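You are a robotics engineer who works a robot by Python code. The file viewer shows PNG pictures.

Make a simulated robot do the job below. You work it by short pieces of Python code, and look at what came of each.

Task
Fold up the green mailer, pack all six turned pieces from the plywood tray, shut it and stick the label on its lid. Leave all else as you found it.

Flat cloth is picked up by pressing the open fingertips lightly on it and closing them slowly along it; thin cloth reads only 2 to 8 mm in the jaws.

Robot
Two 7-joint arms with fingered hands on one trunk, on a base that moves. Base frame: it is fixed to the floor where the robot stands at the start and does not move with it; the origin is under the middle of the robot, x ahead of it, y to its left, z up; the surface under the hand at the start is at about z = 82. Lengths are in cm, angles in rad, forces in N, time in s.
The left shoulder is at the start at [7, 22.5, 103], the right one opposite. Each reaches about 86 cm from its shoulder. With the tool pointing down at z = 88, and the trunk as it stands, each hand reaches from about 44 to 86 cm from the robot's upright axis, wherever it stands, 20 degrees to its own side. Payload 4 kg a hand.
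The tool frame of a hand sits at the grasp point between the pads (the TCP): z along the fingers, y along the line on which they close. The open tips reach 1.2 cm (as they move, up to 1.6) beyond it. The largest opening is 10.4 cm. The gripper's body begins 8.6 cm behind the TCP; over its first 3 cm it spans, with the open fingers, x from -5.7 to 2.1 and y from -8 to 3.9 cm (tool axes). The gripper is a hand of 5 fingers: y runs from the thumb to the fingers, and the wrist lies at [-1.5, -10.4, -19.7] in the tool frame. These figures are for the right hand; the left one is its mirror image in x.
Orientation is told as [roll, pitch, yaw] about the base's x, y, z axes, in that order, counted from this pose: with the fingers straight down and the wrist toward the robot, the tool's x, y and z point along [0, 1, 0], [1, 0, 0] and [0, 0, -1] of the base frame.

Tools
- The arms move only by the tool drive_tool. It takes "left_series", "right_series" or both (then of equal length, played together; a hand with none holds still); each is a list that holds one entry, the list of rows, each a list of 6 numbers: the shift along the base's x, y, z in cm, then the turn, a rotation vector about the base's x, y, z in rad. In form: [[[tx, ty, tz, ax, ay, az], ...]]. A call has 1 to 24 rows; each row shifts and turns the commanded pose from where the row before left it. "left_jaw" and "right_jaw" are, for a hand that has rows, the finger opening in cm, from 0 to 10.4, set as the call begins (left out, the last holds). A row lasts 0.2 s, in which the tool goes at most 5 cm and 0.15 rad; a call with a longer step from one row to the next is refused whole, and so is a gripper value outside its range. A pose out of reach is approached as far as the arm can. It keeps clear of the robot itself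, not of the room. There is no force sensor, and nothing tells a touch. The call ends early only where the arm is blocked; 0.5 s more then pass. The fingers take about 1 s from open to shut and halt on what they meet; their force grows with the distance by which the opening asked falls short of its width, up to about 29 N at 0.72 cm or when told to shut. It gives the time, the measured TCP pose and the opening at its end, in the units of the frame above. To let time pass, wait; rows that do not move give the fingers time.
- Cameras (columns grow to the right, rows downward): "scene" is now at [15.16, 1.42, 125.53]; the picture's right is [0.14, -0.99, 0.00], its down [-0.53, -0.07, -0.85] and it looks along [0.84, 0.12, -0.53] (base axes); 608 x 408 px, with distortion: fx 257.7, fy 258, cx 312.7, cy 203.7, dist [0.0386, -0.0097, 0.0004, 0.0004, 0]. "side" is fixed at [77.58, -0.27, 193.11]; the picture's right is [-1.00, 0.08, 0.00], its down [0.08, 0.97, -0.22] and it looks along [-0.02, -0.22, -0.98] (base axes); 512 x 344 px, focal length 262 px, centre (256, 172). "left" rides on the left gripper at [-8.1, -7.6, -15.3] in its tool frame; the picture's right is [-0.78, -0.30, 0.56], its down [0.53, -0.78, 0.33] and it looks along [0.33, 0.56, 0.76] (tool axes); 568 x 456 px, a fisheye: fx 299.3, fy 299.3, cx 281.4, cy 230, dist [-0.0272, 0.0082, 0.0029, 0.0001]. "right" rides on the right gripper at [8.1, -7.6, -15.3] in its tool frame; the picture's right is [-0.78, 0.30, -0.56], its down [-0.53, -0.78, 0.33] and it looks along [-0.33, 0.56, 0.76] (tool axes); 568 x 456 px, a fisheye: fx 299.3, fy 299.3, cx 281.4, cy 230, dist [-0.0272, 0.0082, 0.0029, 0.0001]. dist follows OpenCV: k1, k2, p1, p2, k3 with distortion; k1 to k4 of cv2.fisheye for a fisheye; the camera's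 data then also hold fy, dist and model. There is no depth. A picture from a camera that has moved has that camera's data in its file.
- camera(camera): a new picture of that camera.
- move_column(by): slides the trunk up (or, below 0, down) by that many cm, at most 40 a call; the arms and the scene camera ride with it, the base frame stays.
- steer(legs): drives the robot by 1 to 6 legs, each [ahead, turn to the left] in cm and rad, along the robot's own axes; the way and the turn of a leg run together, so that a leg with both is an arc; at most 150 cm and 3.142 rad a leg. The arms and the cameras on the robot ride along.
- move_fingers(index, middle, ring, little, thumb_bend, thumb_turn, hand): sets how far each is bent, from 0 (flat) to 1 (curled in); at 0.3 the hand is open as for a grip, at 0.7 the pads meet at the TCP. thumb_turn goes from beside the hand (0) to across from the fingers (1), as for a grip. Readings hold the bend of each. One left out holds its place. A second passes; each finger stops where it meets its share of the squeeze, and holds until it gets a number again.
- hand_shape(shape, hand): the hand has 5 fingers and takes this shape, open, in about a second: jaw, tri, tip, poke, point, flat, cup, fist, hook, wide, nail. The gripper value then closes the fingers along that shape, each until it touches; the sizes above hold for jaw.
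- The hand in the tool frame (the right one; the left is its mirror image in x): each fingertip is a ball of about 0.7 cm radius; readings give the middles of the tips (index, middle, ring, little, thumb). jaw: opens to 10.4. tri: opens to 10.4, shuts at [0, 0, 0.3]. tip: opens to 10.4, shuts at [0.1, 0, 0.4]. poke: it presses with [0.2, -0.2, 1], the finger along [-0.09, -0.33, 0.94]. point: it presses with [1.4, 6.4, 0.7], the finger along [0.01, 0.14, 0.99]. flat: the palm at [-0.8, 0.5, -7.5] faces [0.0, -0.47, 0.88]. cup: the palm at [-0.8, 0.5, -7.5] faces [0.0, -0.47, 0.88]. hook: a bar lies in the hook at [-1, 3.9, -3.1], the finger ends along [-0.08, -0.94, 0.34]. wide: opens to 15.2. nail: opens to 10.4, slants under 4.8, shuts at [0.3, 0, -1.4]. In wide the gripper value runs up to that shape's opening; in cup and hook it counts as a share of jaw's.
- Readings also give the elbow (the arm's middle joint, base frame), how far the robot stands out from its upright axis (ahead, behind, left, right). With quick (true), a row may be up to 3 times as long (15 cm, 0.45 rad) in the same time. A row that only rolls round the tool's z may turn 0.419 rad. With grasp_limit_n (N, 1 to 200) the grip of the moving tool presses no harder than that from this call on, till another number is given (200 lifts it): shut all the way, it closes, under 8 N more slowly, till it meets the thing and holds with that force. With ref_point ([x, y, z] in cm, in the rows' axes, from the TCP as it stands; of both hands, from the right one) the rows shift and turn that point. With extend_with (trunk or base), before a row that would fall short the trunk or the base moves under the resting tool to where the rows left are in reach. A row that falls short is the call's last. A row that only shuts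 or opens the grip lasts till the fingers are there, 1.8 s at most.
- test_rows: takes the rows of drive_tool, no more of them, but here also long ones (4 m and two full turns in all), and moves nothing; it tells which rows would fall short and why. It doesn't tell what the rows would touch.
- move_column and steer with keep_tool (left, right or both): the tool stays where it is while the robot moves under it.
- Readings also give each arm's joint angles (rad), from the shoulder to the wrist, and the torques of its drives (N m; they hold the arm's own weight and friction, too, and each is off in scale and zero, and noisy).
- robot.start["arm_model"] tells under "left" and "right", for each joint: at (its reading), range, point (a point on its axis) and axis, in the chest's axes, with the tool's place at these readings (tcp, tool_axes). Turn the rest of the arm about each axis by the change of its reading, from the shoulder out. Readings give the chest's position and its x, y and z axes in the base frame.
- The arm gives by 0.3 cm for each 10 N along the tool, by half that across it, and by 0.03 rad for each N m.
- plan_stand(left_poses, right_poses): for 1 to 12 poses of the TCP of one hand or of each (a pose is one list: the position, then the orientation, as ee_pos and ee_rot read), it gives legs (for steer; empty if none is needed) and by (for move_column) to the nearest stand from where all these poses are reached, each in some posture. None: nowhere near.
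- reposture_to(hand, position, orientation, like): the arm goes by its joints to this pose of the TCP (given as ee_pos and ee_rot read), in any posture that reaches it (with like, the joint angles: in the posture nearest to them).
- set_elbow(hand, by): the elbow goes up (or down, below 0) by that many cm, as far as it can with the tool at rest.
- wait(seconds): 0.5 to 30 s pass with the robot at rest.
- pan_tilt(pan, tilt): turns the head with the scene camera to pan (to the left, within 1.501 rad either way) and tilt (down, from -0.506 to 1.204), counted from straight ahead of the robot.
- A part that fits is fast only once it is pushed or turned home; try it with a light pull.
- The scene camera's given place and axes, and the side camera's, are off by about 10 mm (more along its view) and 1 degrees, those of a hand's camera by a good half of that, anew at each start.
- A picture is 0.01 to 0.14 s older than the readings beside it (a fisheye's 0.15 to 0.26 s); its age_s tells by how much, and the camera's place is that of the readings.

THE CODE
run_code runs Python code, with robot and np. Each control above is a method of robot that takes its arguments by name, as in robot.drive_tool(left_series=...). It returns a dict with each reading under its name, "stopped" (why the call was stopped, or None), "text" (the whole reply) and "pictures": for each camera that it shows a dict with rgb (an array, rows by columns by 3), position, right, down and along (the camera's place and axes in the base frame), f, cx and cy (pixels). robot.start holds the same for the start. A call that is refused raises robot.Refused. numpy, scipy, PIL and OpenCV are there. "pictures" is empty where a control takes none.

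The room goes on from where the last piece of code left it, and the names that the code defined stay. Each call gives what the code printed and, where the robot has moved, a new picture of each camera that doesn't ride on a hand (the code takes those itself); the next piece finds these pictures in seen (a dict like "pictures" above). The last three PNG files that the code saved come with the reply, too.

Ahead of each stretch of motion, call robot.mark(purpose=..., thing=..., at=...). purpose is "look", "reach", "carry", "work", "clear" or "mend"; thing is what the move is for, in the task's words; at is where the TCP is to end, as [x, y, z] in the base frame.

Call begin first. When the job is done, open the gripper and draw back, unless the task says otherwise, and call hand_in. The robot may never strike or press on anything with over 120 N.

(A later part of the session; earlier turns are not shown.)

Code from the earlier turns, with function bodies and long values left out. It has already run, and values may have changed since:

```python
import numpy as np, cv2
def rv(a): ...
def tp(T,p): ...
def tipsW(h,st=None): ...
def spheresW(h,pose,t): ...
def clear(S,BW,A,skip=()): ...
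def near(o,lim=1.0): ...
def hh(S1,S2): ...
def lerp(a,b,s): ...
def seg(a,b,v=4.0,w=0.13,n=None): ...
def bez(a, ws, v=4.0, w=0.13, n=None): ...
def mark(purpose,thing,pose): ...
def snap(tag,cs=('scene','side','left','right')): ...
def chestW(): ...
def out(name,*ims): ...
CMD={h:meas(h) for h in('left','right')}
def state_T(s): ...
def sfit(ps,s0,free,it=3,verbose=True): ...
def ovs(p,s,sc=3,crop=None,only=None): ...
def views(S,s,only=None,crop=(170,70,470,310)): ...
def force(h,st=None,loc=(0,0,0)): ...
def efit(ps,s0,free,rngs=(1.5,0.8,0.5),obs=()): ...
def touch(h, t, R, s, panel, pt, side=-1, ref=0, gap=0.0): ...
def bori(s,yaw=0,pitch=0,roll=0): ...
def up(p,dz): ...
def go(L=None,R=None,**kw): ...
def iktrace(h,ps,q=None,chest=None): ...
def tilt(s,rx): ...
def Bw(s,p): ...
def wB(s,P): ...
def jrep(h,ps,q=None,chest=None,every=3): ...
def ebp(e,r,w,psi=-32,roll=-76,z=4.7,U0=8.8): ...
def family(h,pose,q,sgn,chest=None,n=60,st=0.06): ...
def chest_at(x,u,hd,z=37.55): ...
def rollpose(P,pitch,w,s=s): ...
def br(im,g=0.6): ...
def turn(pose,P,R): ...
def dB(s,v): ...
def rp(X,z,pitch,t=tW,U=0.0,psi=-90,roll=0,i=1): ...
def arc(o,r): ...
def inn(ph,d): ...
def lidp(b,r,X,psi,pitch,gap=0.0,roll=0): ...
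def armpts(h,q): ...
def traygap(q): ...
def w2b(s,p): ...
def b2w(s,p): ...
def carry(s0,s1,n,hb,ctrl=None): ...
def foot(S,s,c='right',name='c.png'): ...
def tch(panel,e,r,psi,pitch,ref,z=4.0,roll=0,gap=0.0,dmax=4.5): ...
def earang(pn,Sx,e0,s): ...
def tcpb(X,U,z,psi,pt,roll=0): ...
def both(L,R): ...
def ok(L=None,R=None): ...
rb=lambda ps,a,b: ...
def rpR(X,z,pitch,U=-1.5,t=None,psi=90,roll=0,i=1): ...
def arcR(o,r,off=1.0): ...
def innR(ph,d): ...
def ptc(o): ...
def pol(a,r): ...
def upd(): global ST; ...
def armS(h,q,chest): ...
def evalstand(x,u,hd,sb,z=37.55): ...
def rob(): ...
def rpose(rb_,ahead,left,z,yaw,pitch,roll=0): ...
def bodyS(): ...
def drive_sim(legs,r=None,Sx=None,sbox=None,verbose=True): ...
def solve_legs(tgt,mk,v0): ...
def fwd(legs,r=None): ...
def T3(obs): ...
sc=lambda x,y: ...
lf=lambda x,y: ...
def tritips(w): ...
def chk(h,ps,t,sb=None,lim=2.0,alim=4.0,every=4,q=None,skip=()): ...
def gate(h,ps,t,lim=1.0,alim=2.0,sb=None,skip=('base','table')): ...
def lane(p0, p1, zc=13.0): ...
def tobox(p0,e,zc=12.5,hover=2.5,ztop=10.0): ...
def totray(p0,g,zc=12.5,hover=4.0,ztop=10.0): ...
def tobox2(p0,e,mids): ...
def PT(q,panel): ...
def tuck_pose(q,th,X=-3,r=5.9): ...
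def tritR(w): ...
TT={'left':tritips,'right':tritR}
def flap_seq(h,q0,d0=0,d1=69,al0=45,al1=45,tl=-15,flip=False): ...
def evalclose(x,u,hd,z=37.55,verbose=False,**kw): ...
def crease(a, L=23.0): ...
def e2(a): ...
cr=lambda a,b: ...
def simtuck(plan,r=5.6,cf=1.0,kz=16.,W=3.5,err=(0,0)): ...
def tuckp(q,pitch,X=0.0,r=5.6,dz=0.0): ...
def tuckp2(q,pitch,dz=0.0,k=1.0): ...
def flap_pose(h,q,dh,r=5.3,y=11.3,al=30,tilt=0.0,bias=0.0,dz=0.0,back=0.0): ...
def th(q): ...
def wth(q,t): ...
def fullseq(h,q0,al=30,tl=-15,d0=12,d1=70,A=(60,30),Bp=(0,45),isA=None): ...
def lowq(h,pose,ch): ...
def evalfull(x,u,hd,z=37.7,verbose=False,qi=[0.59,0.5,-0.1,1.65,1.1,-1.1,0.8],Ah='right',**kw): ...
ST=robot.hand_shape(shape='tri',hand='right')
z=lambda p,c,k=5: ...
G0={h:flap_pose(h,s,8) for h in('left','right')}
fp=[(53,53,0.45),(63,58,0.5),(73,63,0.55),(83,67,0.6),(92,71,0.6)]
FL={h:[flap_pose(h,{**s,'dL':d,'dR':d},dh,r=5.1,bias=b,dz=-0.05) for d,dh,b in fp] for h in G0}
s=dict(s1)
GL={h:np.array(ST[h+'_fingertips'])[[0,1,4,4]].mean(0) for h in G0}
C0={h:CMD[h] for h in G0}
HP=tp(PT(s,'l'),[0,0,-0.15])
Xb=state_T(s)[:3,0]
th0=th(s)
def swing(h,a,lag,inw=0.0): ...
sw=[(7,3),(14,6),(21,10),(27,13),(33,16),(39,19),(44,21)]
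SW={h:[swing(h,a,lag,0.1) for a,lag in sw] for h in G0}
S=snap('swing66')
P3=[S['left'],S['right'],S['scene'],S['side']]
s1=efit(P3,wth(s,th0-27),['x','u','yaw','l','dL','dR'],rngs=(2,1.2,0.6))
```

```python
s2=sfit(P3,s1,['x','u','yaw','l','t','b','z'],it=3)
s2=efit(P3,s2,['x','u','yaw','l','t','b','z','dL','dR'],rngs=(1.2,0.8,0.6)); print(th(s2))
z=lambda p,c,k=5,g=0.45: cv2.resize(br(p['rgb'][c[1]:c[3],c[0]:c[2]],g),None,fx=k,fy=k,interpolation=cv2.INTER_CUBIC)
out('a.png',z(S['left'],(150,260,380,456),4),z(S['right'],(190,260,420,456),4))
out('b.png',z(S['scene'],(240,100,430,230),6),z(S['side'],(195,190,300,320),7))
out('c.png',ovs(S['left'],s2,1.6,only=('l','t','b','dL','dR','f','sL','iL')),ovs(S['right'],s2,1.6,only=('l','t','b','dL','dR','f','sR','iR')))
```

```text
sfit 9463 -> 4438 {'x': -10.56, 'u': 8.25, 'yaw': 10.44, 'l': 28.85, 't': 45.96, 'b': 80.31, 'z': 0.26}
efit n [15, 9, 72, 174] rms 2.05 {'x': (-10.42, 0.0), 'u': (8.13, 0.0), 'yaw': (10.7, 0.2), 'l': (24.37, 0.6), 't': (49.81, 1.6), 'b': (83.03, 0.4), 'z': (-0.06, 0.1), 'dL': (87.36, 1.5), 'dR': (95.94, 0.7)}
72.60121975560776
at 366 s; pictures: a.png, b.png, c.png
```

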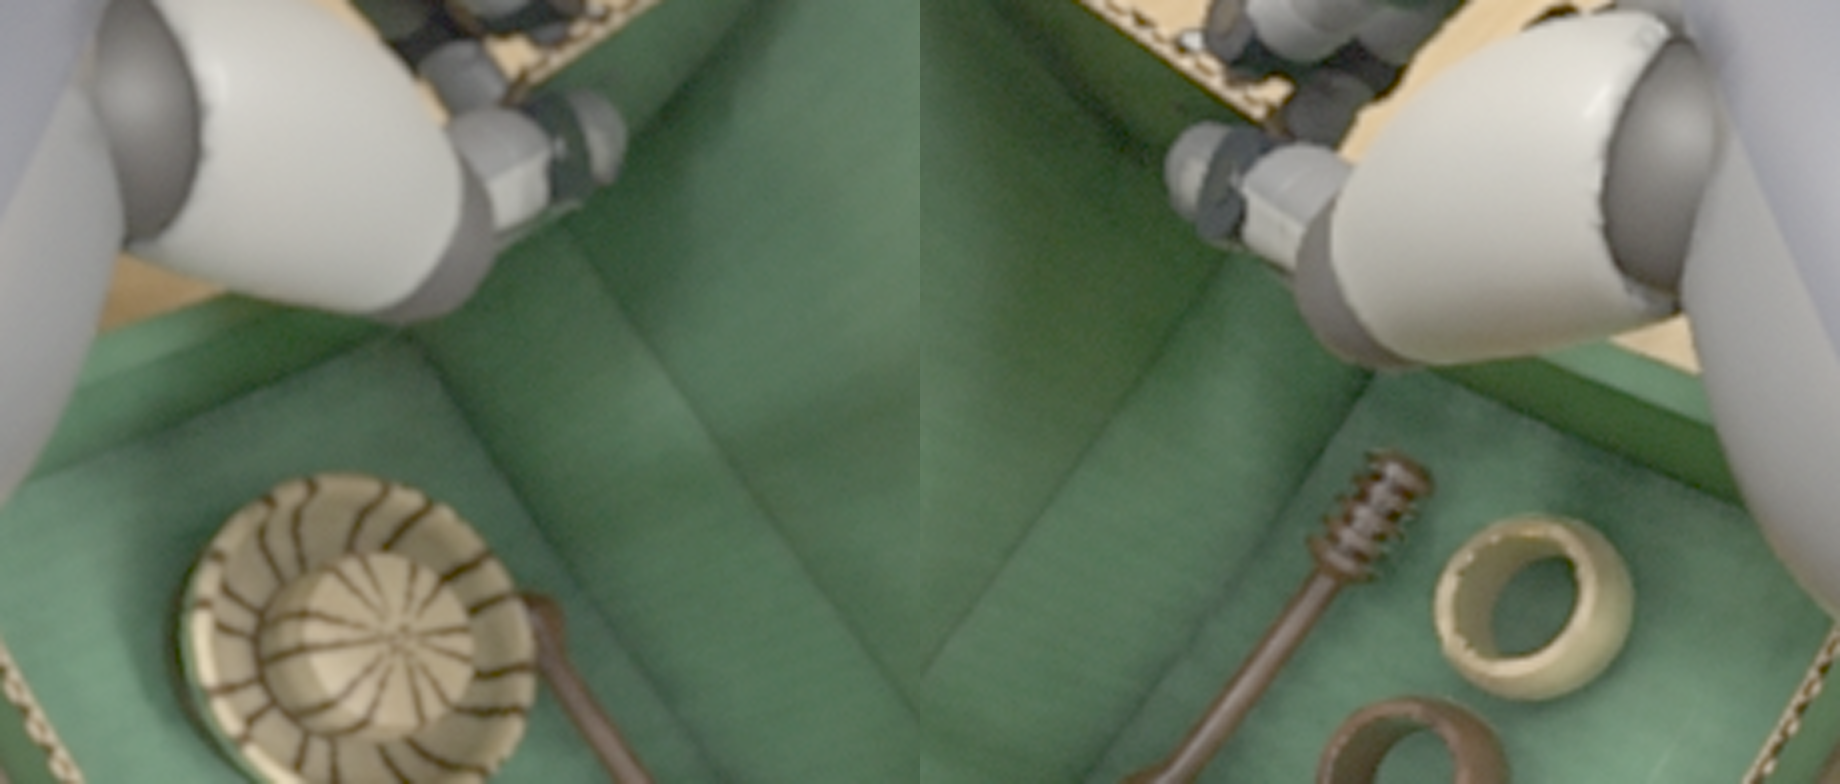

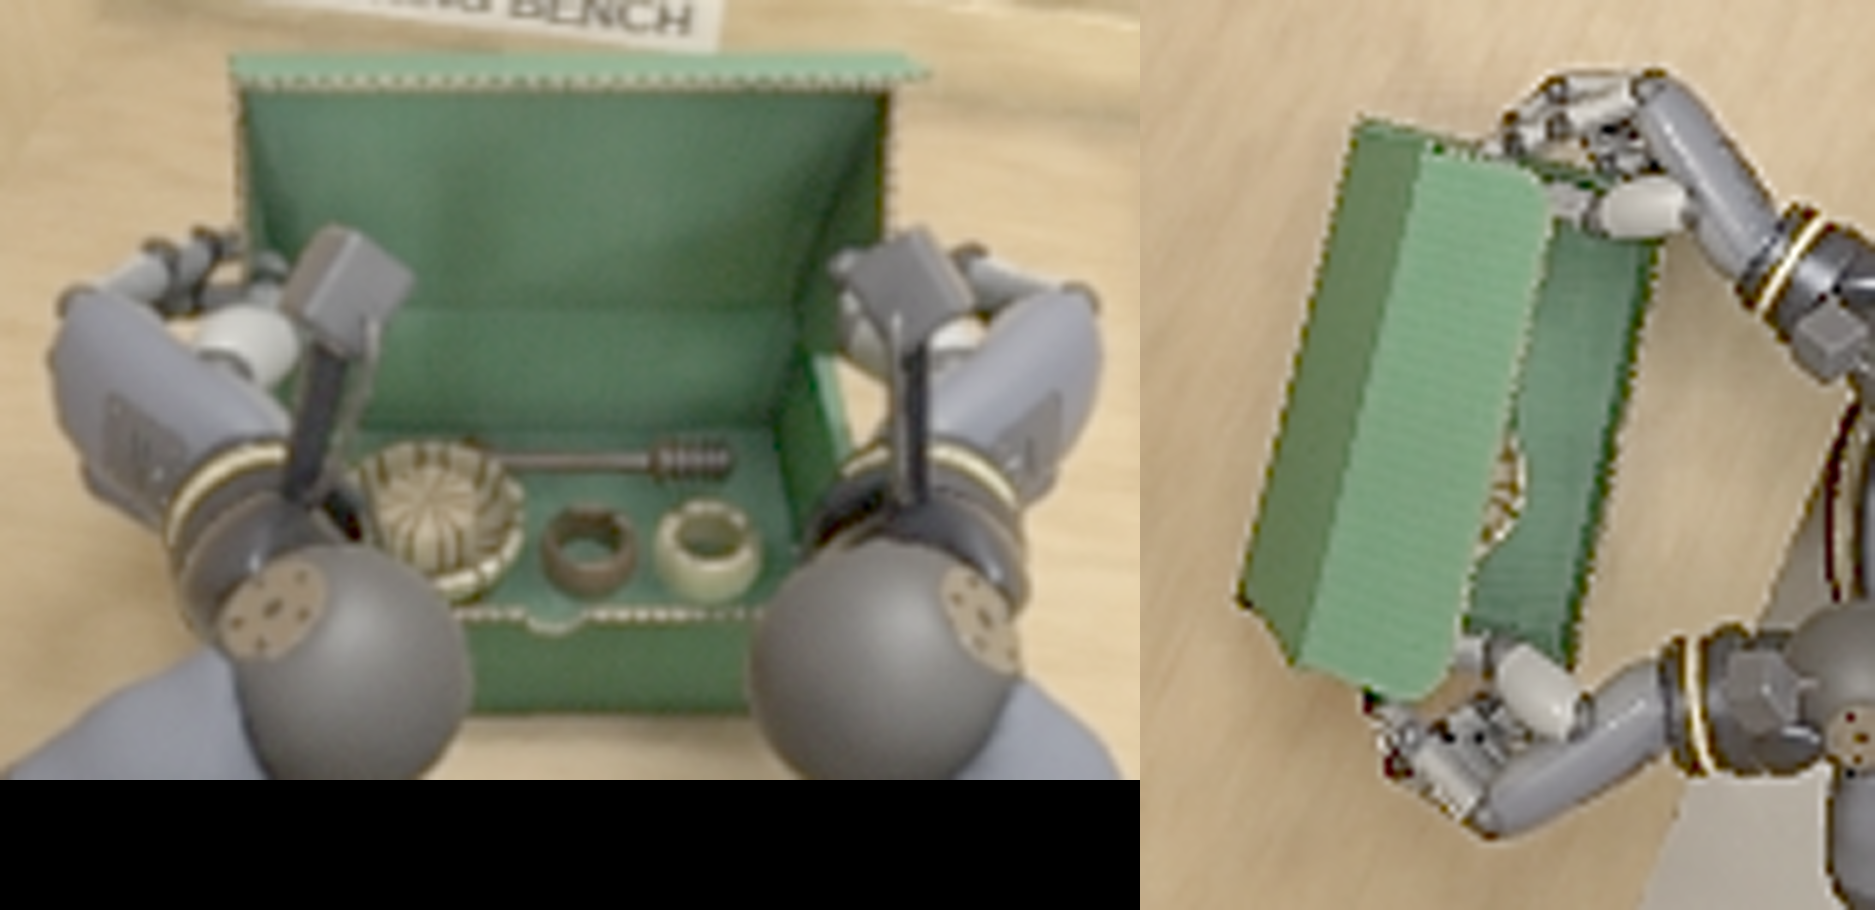

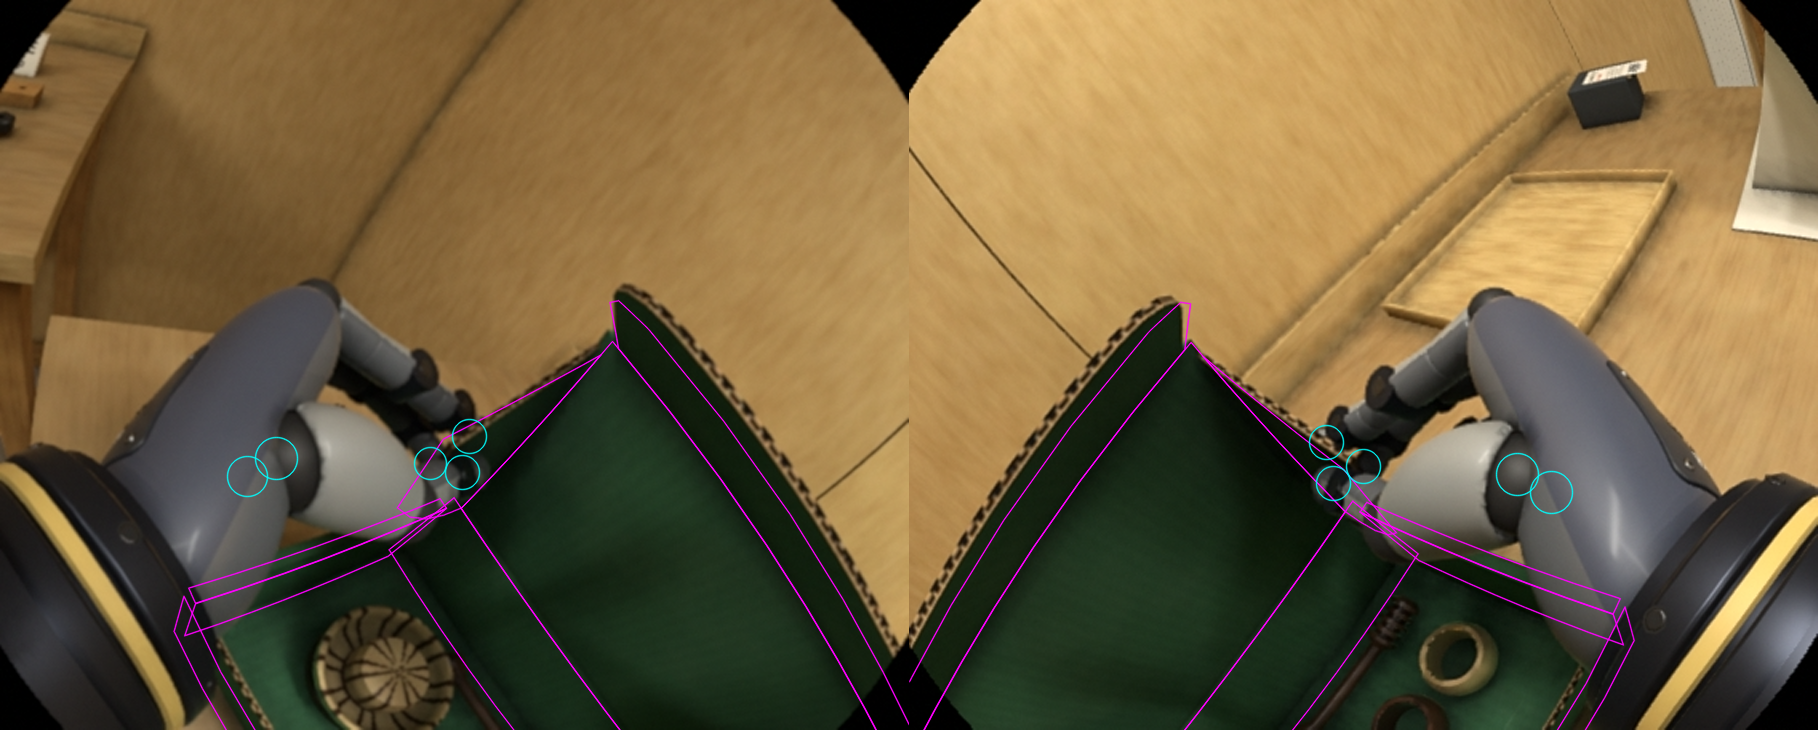

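```python
sw=[(30,13,0.3),(34,13,0.4),(38,13.5,0.4)]
SW={h:[swing(h,*a) for a in sw] for h in G0}
go(SW['left'],SW['right'])
S=snap('swing60'); P3=[S['left'],S['right'],S['scene'],S['side']]
s2=sfit(P3,{**s2,'z':0,'b':82,'l':37,'t':46,'dL':93,'dR':93},['x','u','yaw','l','b'],it=3); print(th(s2))
for h,k in(('left','dL'),('right','dR')): M=PT(s2,k); print(h,((tipsW(h)-M[:3,3])@M[:3,:3]).round(2)[[0,1,4]].tolist(),force(h),wB(s2,tipsW(h)).round(2)[[0,1,4]].tolist())
out('a.png',ovs(S['left'],s2,1.6,only=('l','t','b','dL','dR','f','sL','iL')),ovs(S['right'],s2,1.6,only=('l','t','b','dL','dR','f','sR','iR')))
out('b.png',z(S['scene'],(240,100,430,230),6),z(S['side'],(195,190,300,320),7))
```

```text
left p [-22.1    5.29  14.7 ] ypr [ 42.5  42.9 -79.4] err [-0.58 -0.43  0.69] [1.5 0.1 1.5] w 0.0 q [0.422, 0.251, -0.993, 1.808, -1.004, -1.459, 2.712] elb [-36. -35.   9.]
right p [ 1.16  9.81 14.73] ypr [-22.5  41.2  79.3] err [ 0.84 -0.17  0.7 ] [ 1.1  0.5 -1.7] w 0.0 q [0.18, 0.288, -0.628, 1.929, -1.012, -1.133, 2.587] elb [ 24. -32.   7.]
sfit 5776 -> 3711 {'x': -10.8, 'u': 8.94, 'yaw': 11.01, 'l': 36.85, 'b': 83.29}
59.85930353248792
left [[-4.89, 11.93, -0.46], [-6.25, 10.48, -0.56], [-5.95, 11.59, 0.7]] [-11.9  -9.3   7. ] [[-12.06, -0.72, 15.55], [-12.09, -1.18, 13.61], [-10.84, -1.43, 14.75]]
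right [[4.74, 12.05, -0.58], [6.21, 10.56, -0.78], [6.0, 11.61, 0.52]] [13.5 -0.7  4.6] [[12.18, -0.66, 15.72], [12.31, -1.2, 13.69], [11.02, -1.48, 14.74]]
at 367 s; pictures: scene, side, a.png, b.png
```

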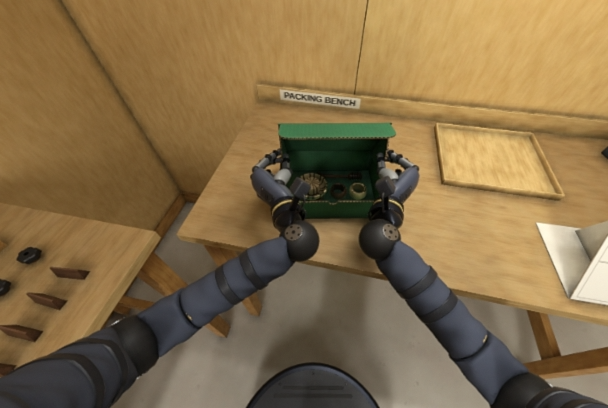

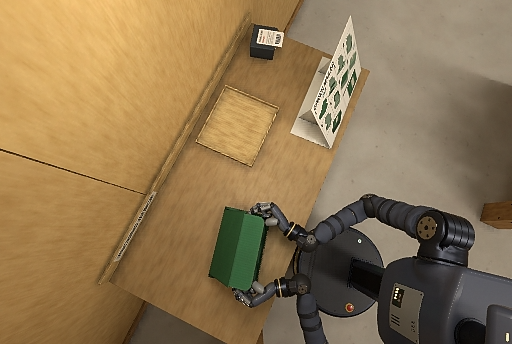

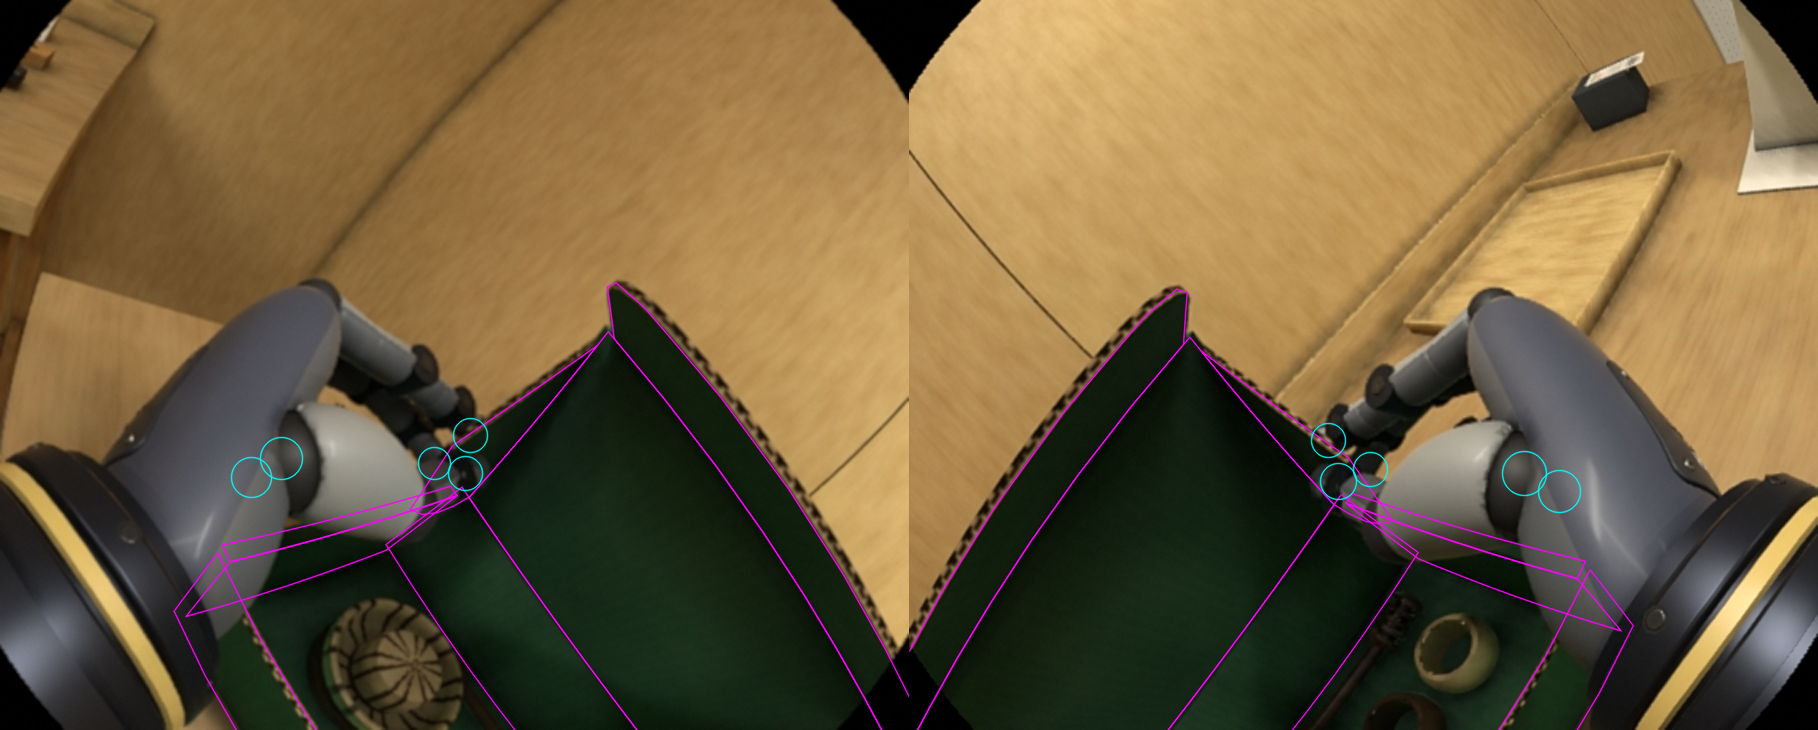

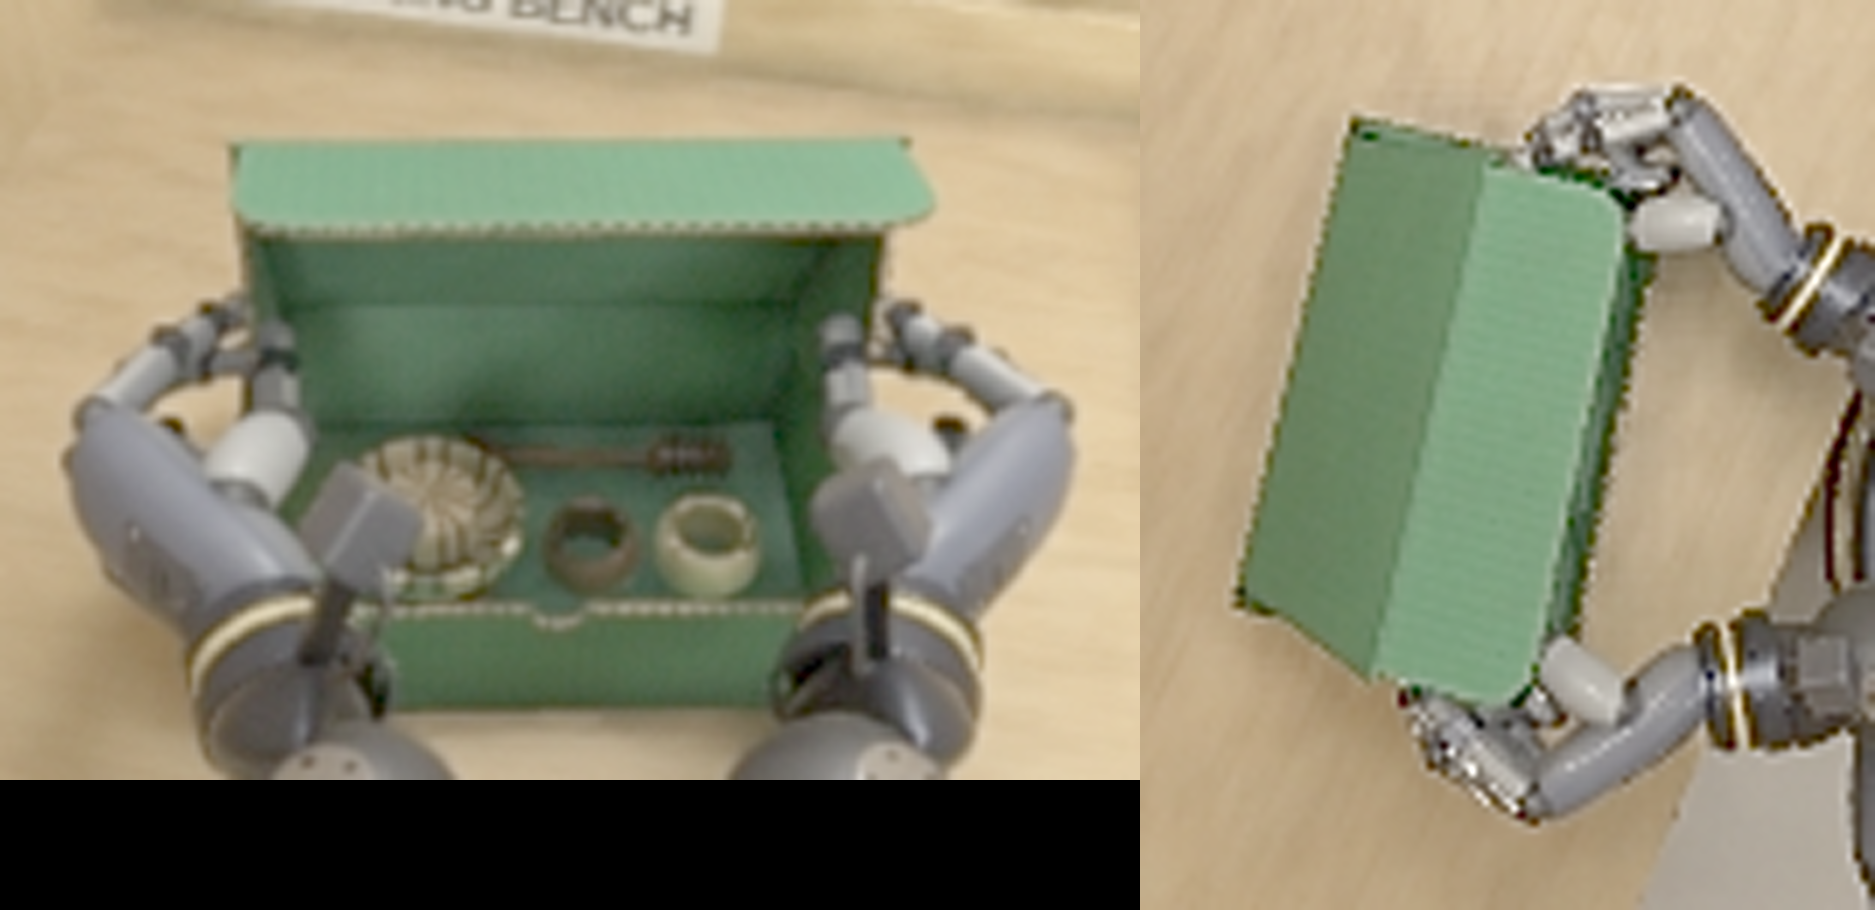

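```python
s=dict(s2); C0={h:CMD[h] for h in G0}; HP=tp(PT(s,'l'),[0,0,-0.15]); Xb=state_T(s)[:3,0]; th0=th(s)
sw=[(4,2,0),(8,4,-0.1),(11,5.5,-0.2)]
SW={h:[swing(h,*a) for a in sw] for h in G0}
for h in G0:
    Q,E,El=iktrace(h,SW[h]); q=wth(s,th0-11); pp=up(SW[h][-1],0.5); print(h,Q[-1].round(2),El[-1].round(0),wB(s,SW[h][-1][0]).round(1),near(clear(np.vstack([spheresW(h,pp,ST[h+'_fingertips']),armS(h,Q[-1],chestW())]),state_T(q),q,('dL','dR')),3))
go(SW['left'],SW['right'])
S=snap('swing49'); P3=[S['left'],S['right'],S['scene'],S['side']]
s2=sfit(P3,wth(s,th0-11),['x','u','yaw','l','b'],it=3); print(th(s2))
for h,k in(('left','dL'),('right','dR')): M=PT(s2,k); print(h,((tipsW(h)-M[:3,3])@M[:3,:3]).round(2)[[0,1,4]].tolist(),force(h),wB(s2,tipsW(h)).round(2)[[0,1,4]].tolist())
out('a.png',ovs(S['left'],s2,1.6,only=('l','t','b','dL','dR','f','sL','iL')),ovs(S['right'],s2,1.6,only=('l','t','b','dL','dR','f','sR','iR')))
out('b.png',z(S['scene'],(240,100,430,230),6),z(S['side'],(195,190,300,320),7))
```

```text
left [ 0.39  0.27 -1.04  1.72 -1.11 -1.41  2.87] [-36. -37.   8.] [-11.3  -2.1  11.9] {'sL': (0.2, 13), 'oL': (0.3, 13), 'efL': (0.6, 13), 'f': (0.7, 3), 'iL': (0.7, 13)}
right [ 0.14  0.31 -0.66  1.84 -1.18 -1.06  2.79] [ 25. -33.   7.] [11.3 -2.1 11.9] {'sR': (0.2, 13), 'oR': (0.3, 13), 'efR': (0.6, 13), 'iR': (0.6, 13), 'f': (0.7, 3)}
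left p [-22.01   4.41  12.56] ypr [ 12.8  73.  -81.3] err [-0.49 -0.29  0.69] [ 1.4 -0.4  1.4] w 0.0 q [0.382, 0.264, -1.035, 1.726, -1.141, -1.429, 2.882] elb [-36. -37.   9.]
right p [ 1.29  9.02 12.38] ypr [ 7.7 71.6 80.7] err [ 0.58 -0.01  0.49] [ 1.   0.3 -1.4] w 0.0 q [0.133, 0.312, -0.665, 1.848, -1.203, -1.086, 2.813] elb [ 25. -33.   7.]
sfit 3603 -> 3004 {'x': -10.78, 'u': 8.84, 'yaw': 10.81, 'l': 47.09, 'b': 83.77}
49.14151775308904
left [[-4.42, 11.69, -0.49], [-5.88, 10.3, -0.79], [-5.73, 11.33, 0.58]] [-12.1  -8.3   6.4] [[-12.11, -1.56, 13.65], [-12.34, -1.77, 11.63], [-10.97, -2.28, 12.56]]
right [[4.44, 11.53, -0.45], [5.67, 10.17, -0.73], [5.56, 11.28, 0.7]] [14.3 -1.   3. ] [[12.07, -1.47, 13.51], [12.28, -1.52, 11.67], [10.86, -2.12, 12.63]]
at 368 s; pictures: scene, side, a.png, b.png
```

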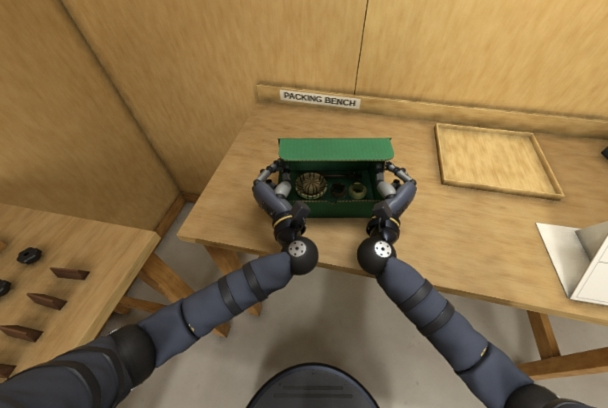

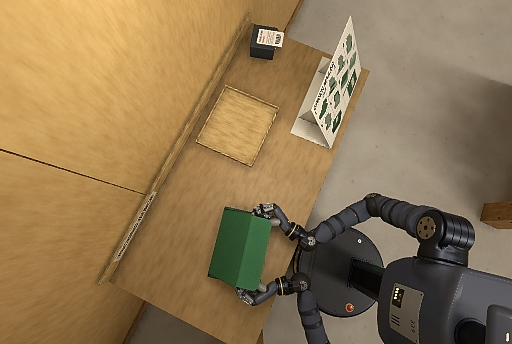

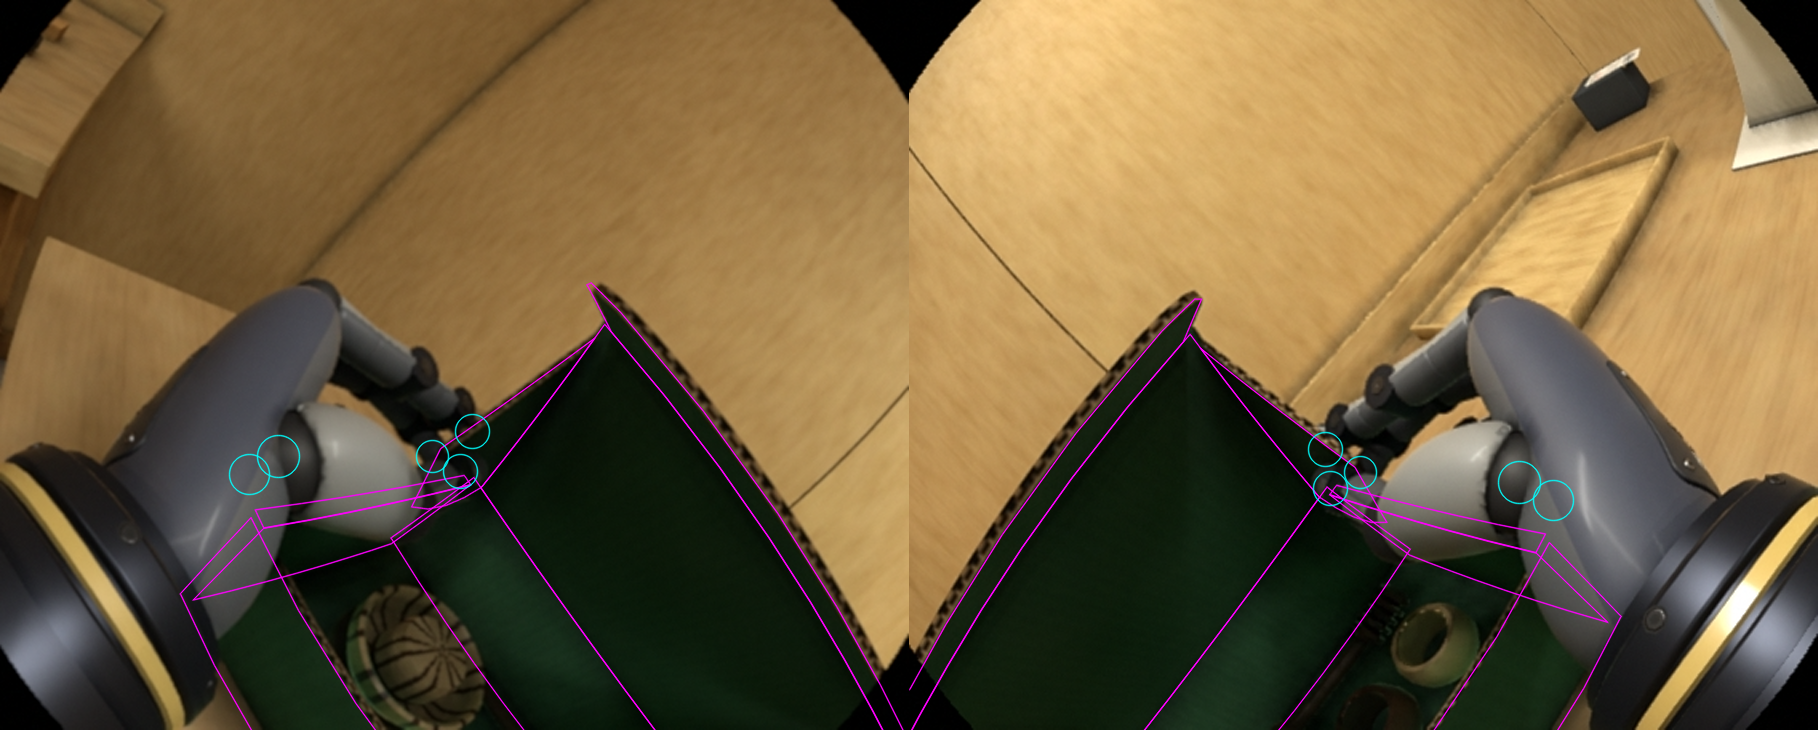

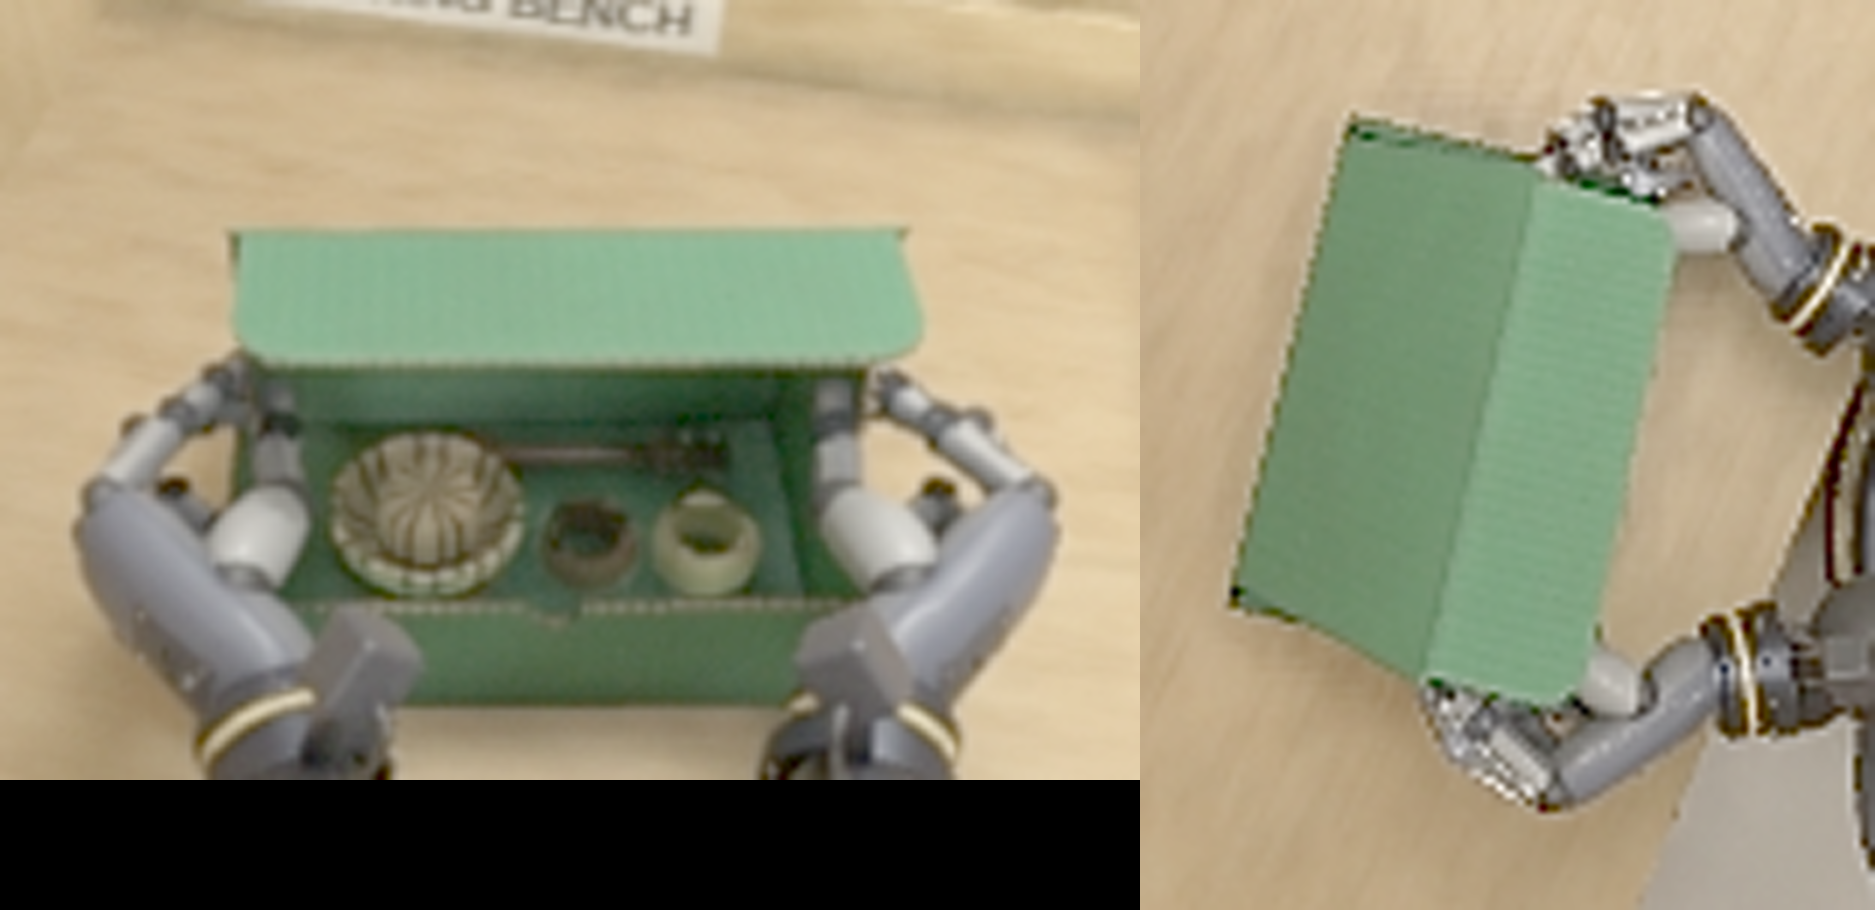

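```python
s={**s2,'dL':90,'dR':90}; Xb=state_T(s)[:3,0]; Ub=state_T(s)[:3,1]
def relax(h,frac,outw,dz,du):
    p,R=CMD[h]; sg=1 if h=='right' else -1; G=p+R@GL[h]; ax=np.cross(R[:,1],sg*Xb); ang=np.arcsin(np.linalg.norm(ax)); R2=rv(ax/np.linalg.norm(ax)*ang*frac)@R
    return (G+sg*Xb*outw+Ub*du+[0,0,dz]-R2@GL[h],R2),np.degrees(ang)
r1L,angL=relax('left',0.1,0.45,0.15,-0.1); r1R,_=relax('right',0.0,0.45,0.15,0); r2L,_=relax('left',0.55,0.8,0.3,-0.25); print(angL)
chk('left',[r1L,r2L],ST['left_fingertips'],lim=1.0,every=1,skip=('dL',))
TR=TT['right'](0.3); RA=bori(s,60,30)
cA=touch('right',TR,RA,s,'l',(1.5,10.5),ref=0); print(wB(s,cA[0]).round(2))
b1=(r1R[0]-r1R[1]@[0,0,3.2]+Xb*0.3+[0,0,0.6],r1R[1])
mv=seg(r1R,b1,v=1.7)+bez(b1,[(Bw(s,(20,-9,14.5)),b1[1]),(Bw(s,(22,0,25)),lerp(b1,cA,0.6)[1]),(Bw(s,(7,7,25)),RA),(cA[0]+Ub*1.2+[0,0,1.4],RA)],v=4.2,w=0.14)
print(len(mv)); qA=chk('right',mv[:8],TT['right'](3.0),lim=1.5,every=3); qA=chk('right',mv[8:],TR,lim=1.5,q=qA,every=3)
SL=np.vstack([spheresW('left',r2L,TT['left'](0.1))]); print([hh(spheresW('right',p,TT['right'](3)),SL)[0] for p in [r1R]+mv[:6]])
```

```text
18.820562051177966
  0 [-21.9   4.5  12. ] [ 0.38  0.25 -1.03  1.72 -1.12 -1.43  2.87] e 0.0 elb [-36. -37.   8.] mg 0.13 {'sL': (-0.1, 13), 'oL': (-0.0, 13), 'efL': (0.3, 13), 'f': (0.4, 3), 'iL': (0.7, 13)} 
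  1 [-22.2   4.3  12.1] [ 0.38  0.16 -1.    1.66 -1.16 -1.54  2.9 ] e 0.0 elb [-33. -36.   8.] mg 0.11 {'sL': (-0.2, 13), 'oL': (-0.1, 13), 'f': (0.1, 13), 'efL': (0.2, 13), 'iL': (0.3, 13)} 
[ 2.81  4.25 16.87]
18
  0 [ 2.   7.7 12.5] [ 0.1   0.35 -0.66  1.91 -1.17 -1.08  2.79] e 0.0 elb [ 26. -34.   7.] mg 0.22 {'dR': (1.0, 4), 'oR': (1.1, 13), 'sR': (1.1, 13), 'f': (1.2, 3), 'efR': (1.3, 13)} 
  1 [ 2.9  6.3 12.9] [ 0.06  0.38 -0.65  1.97 -1.16 -1.09  2.78] e 0.0 elb [ 27. -35.   7.] mg 0.23 {'dR': (0.9, 4)} 
  3 [ 7.   6.5 15.6] [ 0.03  0.65 -0.59  2.09 -1.05 -0.92  2.73] e 0.0 elb [ 35. -34.  11.] mg 0.27  
  6 [ 7.2  8.7 18.7] [ 0.15  0.92 -0.58  2.06 -0.97 -0.61  2.68] e 0.0 elb [ 41. -31.  18.] mg 0.32  
  7 [ 6.8  9.5 19.5] [ 0.22  0.98 -0.6   2.03 -0.95 -0.49  2.66] e 0.0 elb [ 42. -30.  19.] mg 0.35  
  0 [ 6.2 10.2 20.2] [ 0.3   1.02 -0.63  1.99 -0.93 -0.36  2.62] e 0.0 elb [ 43. -29.  21.] mg 0.38  
  3 [ 3.4 12.5 21.9] [ 0.71  1.07 -0.9   1.83 -0.86 -0.    2.47] e 0.0 elb [ 43. -23.  26.] mg 0.53  
  6 [-1.3 14.5 22.5] [ 1.13  0.95 -1.19  1.62 -0.97  0.34  2.45] e 0.0 elb [ 39. -17.  30.] mg 0.56  
  9 [-9.  14.7 18.3] [ 1.26  0.69 -1.32  1.4  -1.11  0.55  2.37] e 0.0 elb [ 32. -12.  30.] mg 0.64  
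[3.0, 3.8, 4.7, 9.4, 12.7, 15.4, 17.2]
at 368 s; pictures: none, as the robot has not moved
```

```python
r2L,_=relax('left',0.5,0.8,0.45,-0.25)
mark('clear','right dust flap of the mailer lid',b1)
go([r1L],[r1R],quiet=True)
go([lerp(r1L,r2L,0.4),lerp(r1L,r2L,0.7)],[r1R,r1R],rj=3.0,lj=0,grasp_limit_n=14,quiet=True)
print(ST['right_width'],ST['left_width'],force('left'),force('right'))
go([r2L]*3,mv[:3],quiet=True)
mark('reach','top of the mailer lid',cA)
go(None,mv[3:],rj=0.4,grasp_limit_n=200)
S=snap('Ahover'); P3=[S['left'],S['right'],S['scene'],S['side']]
s2=sfit(P3,s,['x','u','yaw','l','b','t'],it=3); print(th(s2))
for h,k in(('left','dL'),('right','l')): M=PT(s2,k); print(h,((tipsW(h)-M[:3,3])@M[:3,:3]).round(2)[[0,1,4]].tolist(),force(h))
views(S,s2,only=('l','t','b','dL','dR','f','sR','sL'),crop=(200,60,470,330))
```

```text
3.0 0.0 [-1.3 -2.   3.3] [ 0.9 -2.1 -0.3]
left p [-22.16   4.31  12.45] ypr [ 36.6  56.  -84.8] err [0.05 0.04 0.15] [ 0.1 -0.   0. ] w 0.0 q [0.374, 0.168, -0.997, 1.686, -1.161, -1.534, 2.878] elb [-33. -36.   8.]
right p [-8.95 14.83 18.32] ypr [70.8 30.1  0.1] err [0.09 0.11 0.05] [-0.1  0.1 -0. ] w 0.38 q [1.253, 0.693, -1.299, 1.412, -1.136, 0.56, 2.388] elb [ 31. -12.  30.]
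sfit 11123 -> 4988 {'x': -10.31, 'u': 9.08, 'yaw': 10.91, 'l': 48.67, 'b': 85.09, 't': 42.8}
46.24010717042526
left [[-4.26, 11.85, -0.9], [-5.45, 10.62, -1.1], [-5.1, 11.42, 0.31]] [ 1.1 -0.3  2.2]
right [[1.18, 10.58, -4.52], [1.99, 9.5, -5.55], [3.05, 10.05, -3.8]] [1.3 0.3 0.8]
at 376 s; pictures: scene, side, a.png, b.png
```

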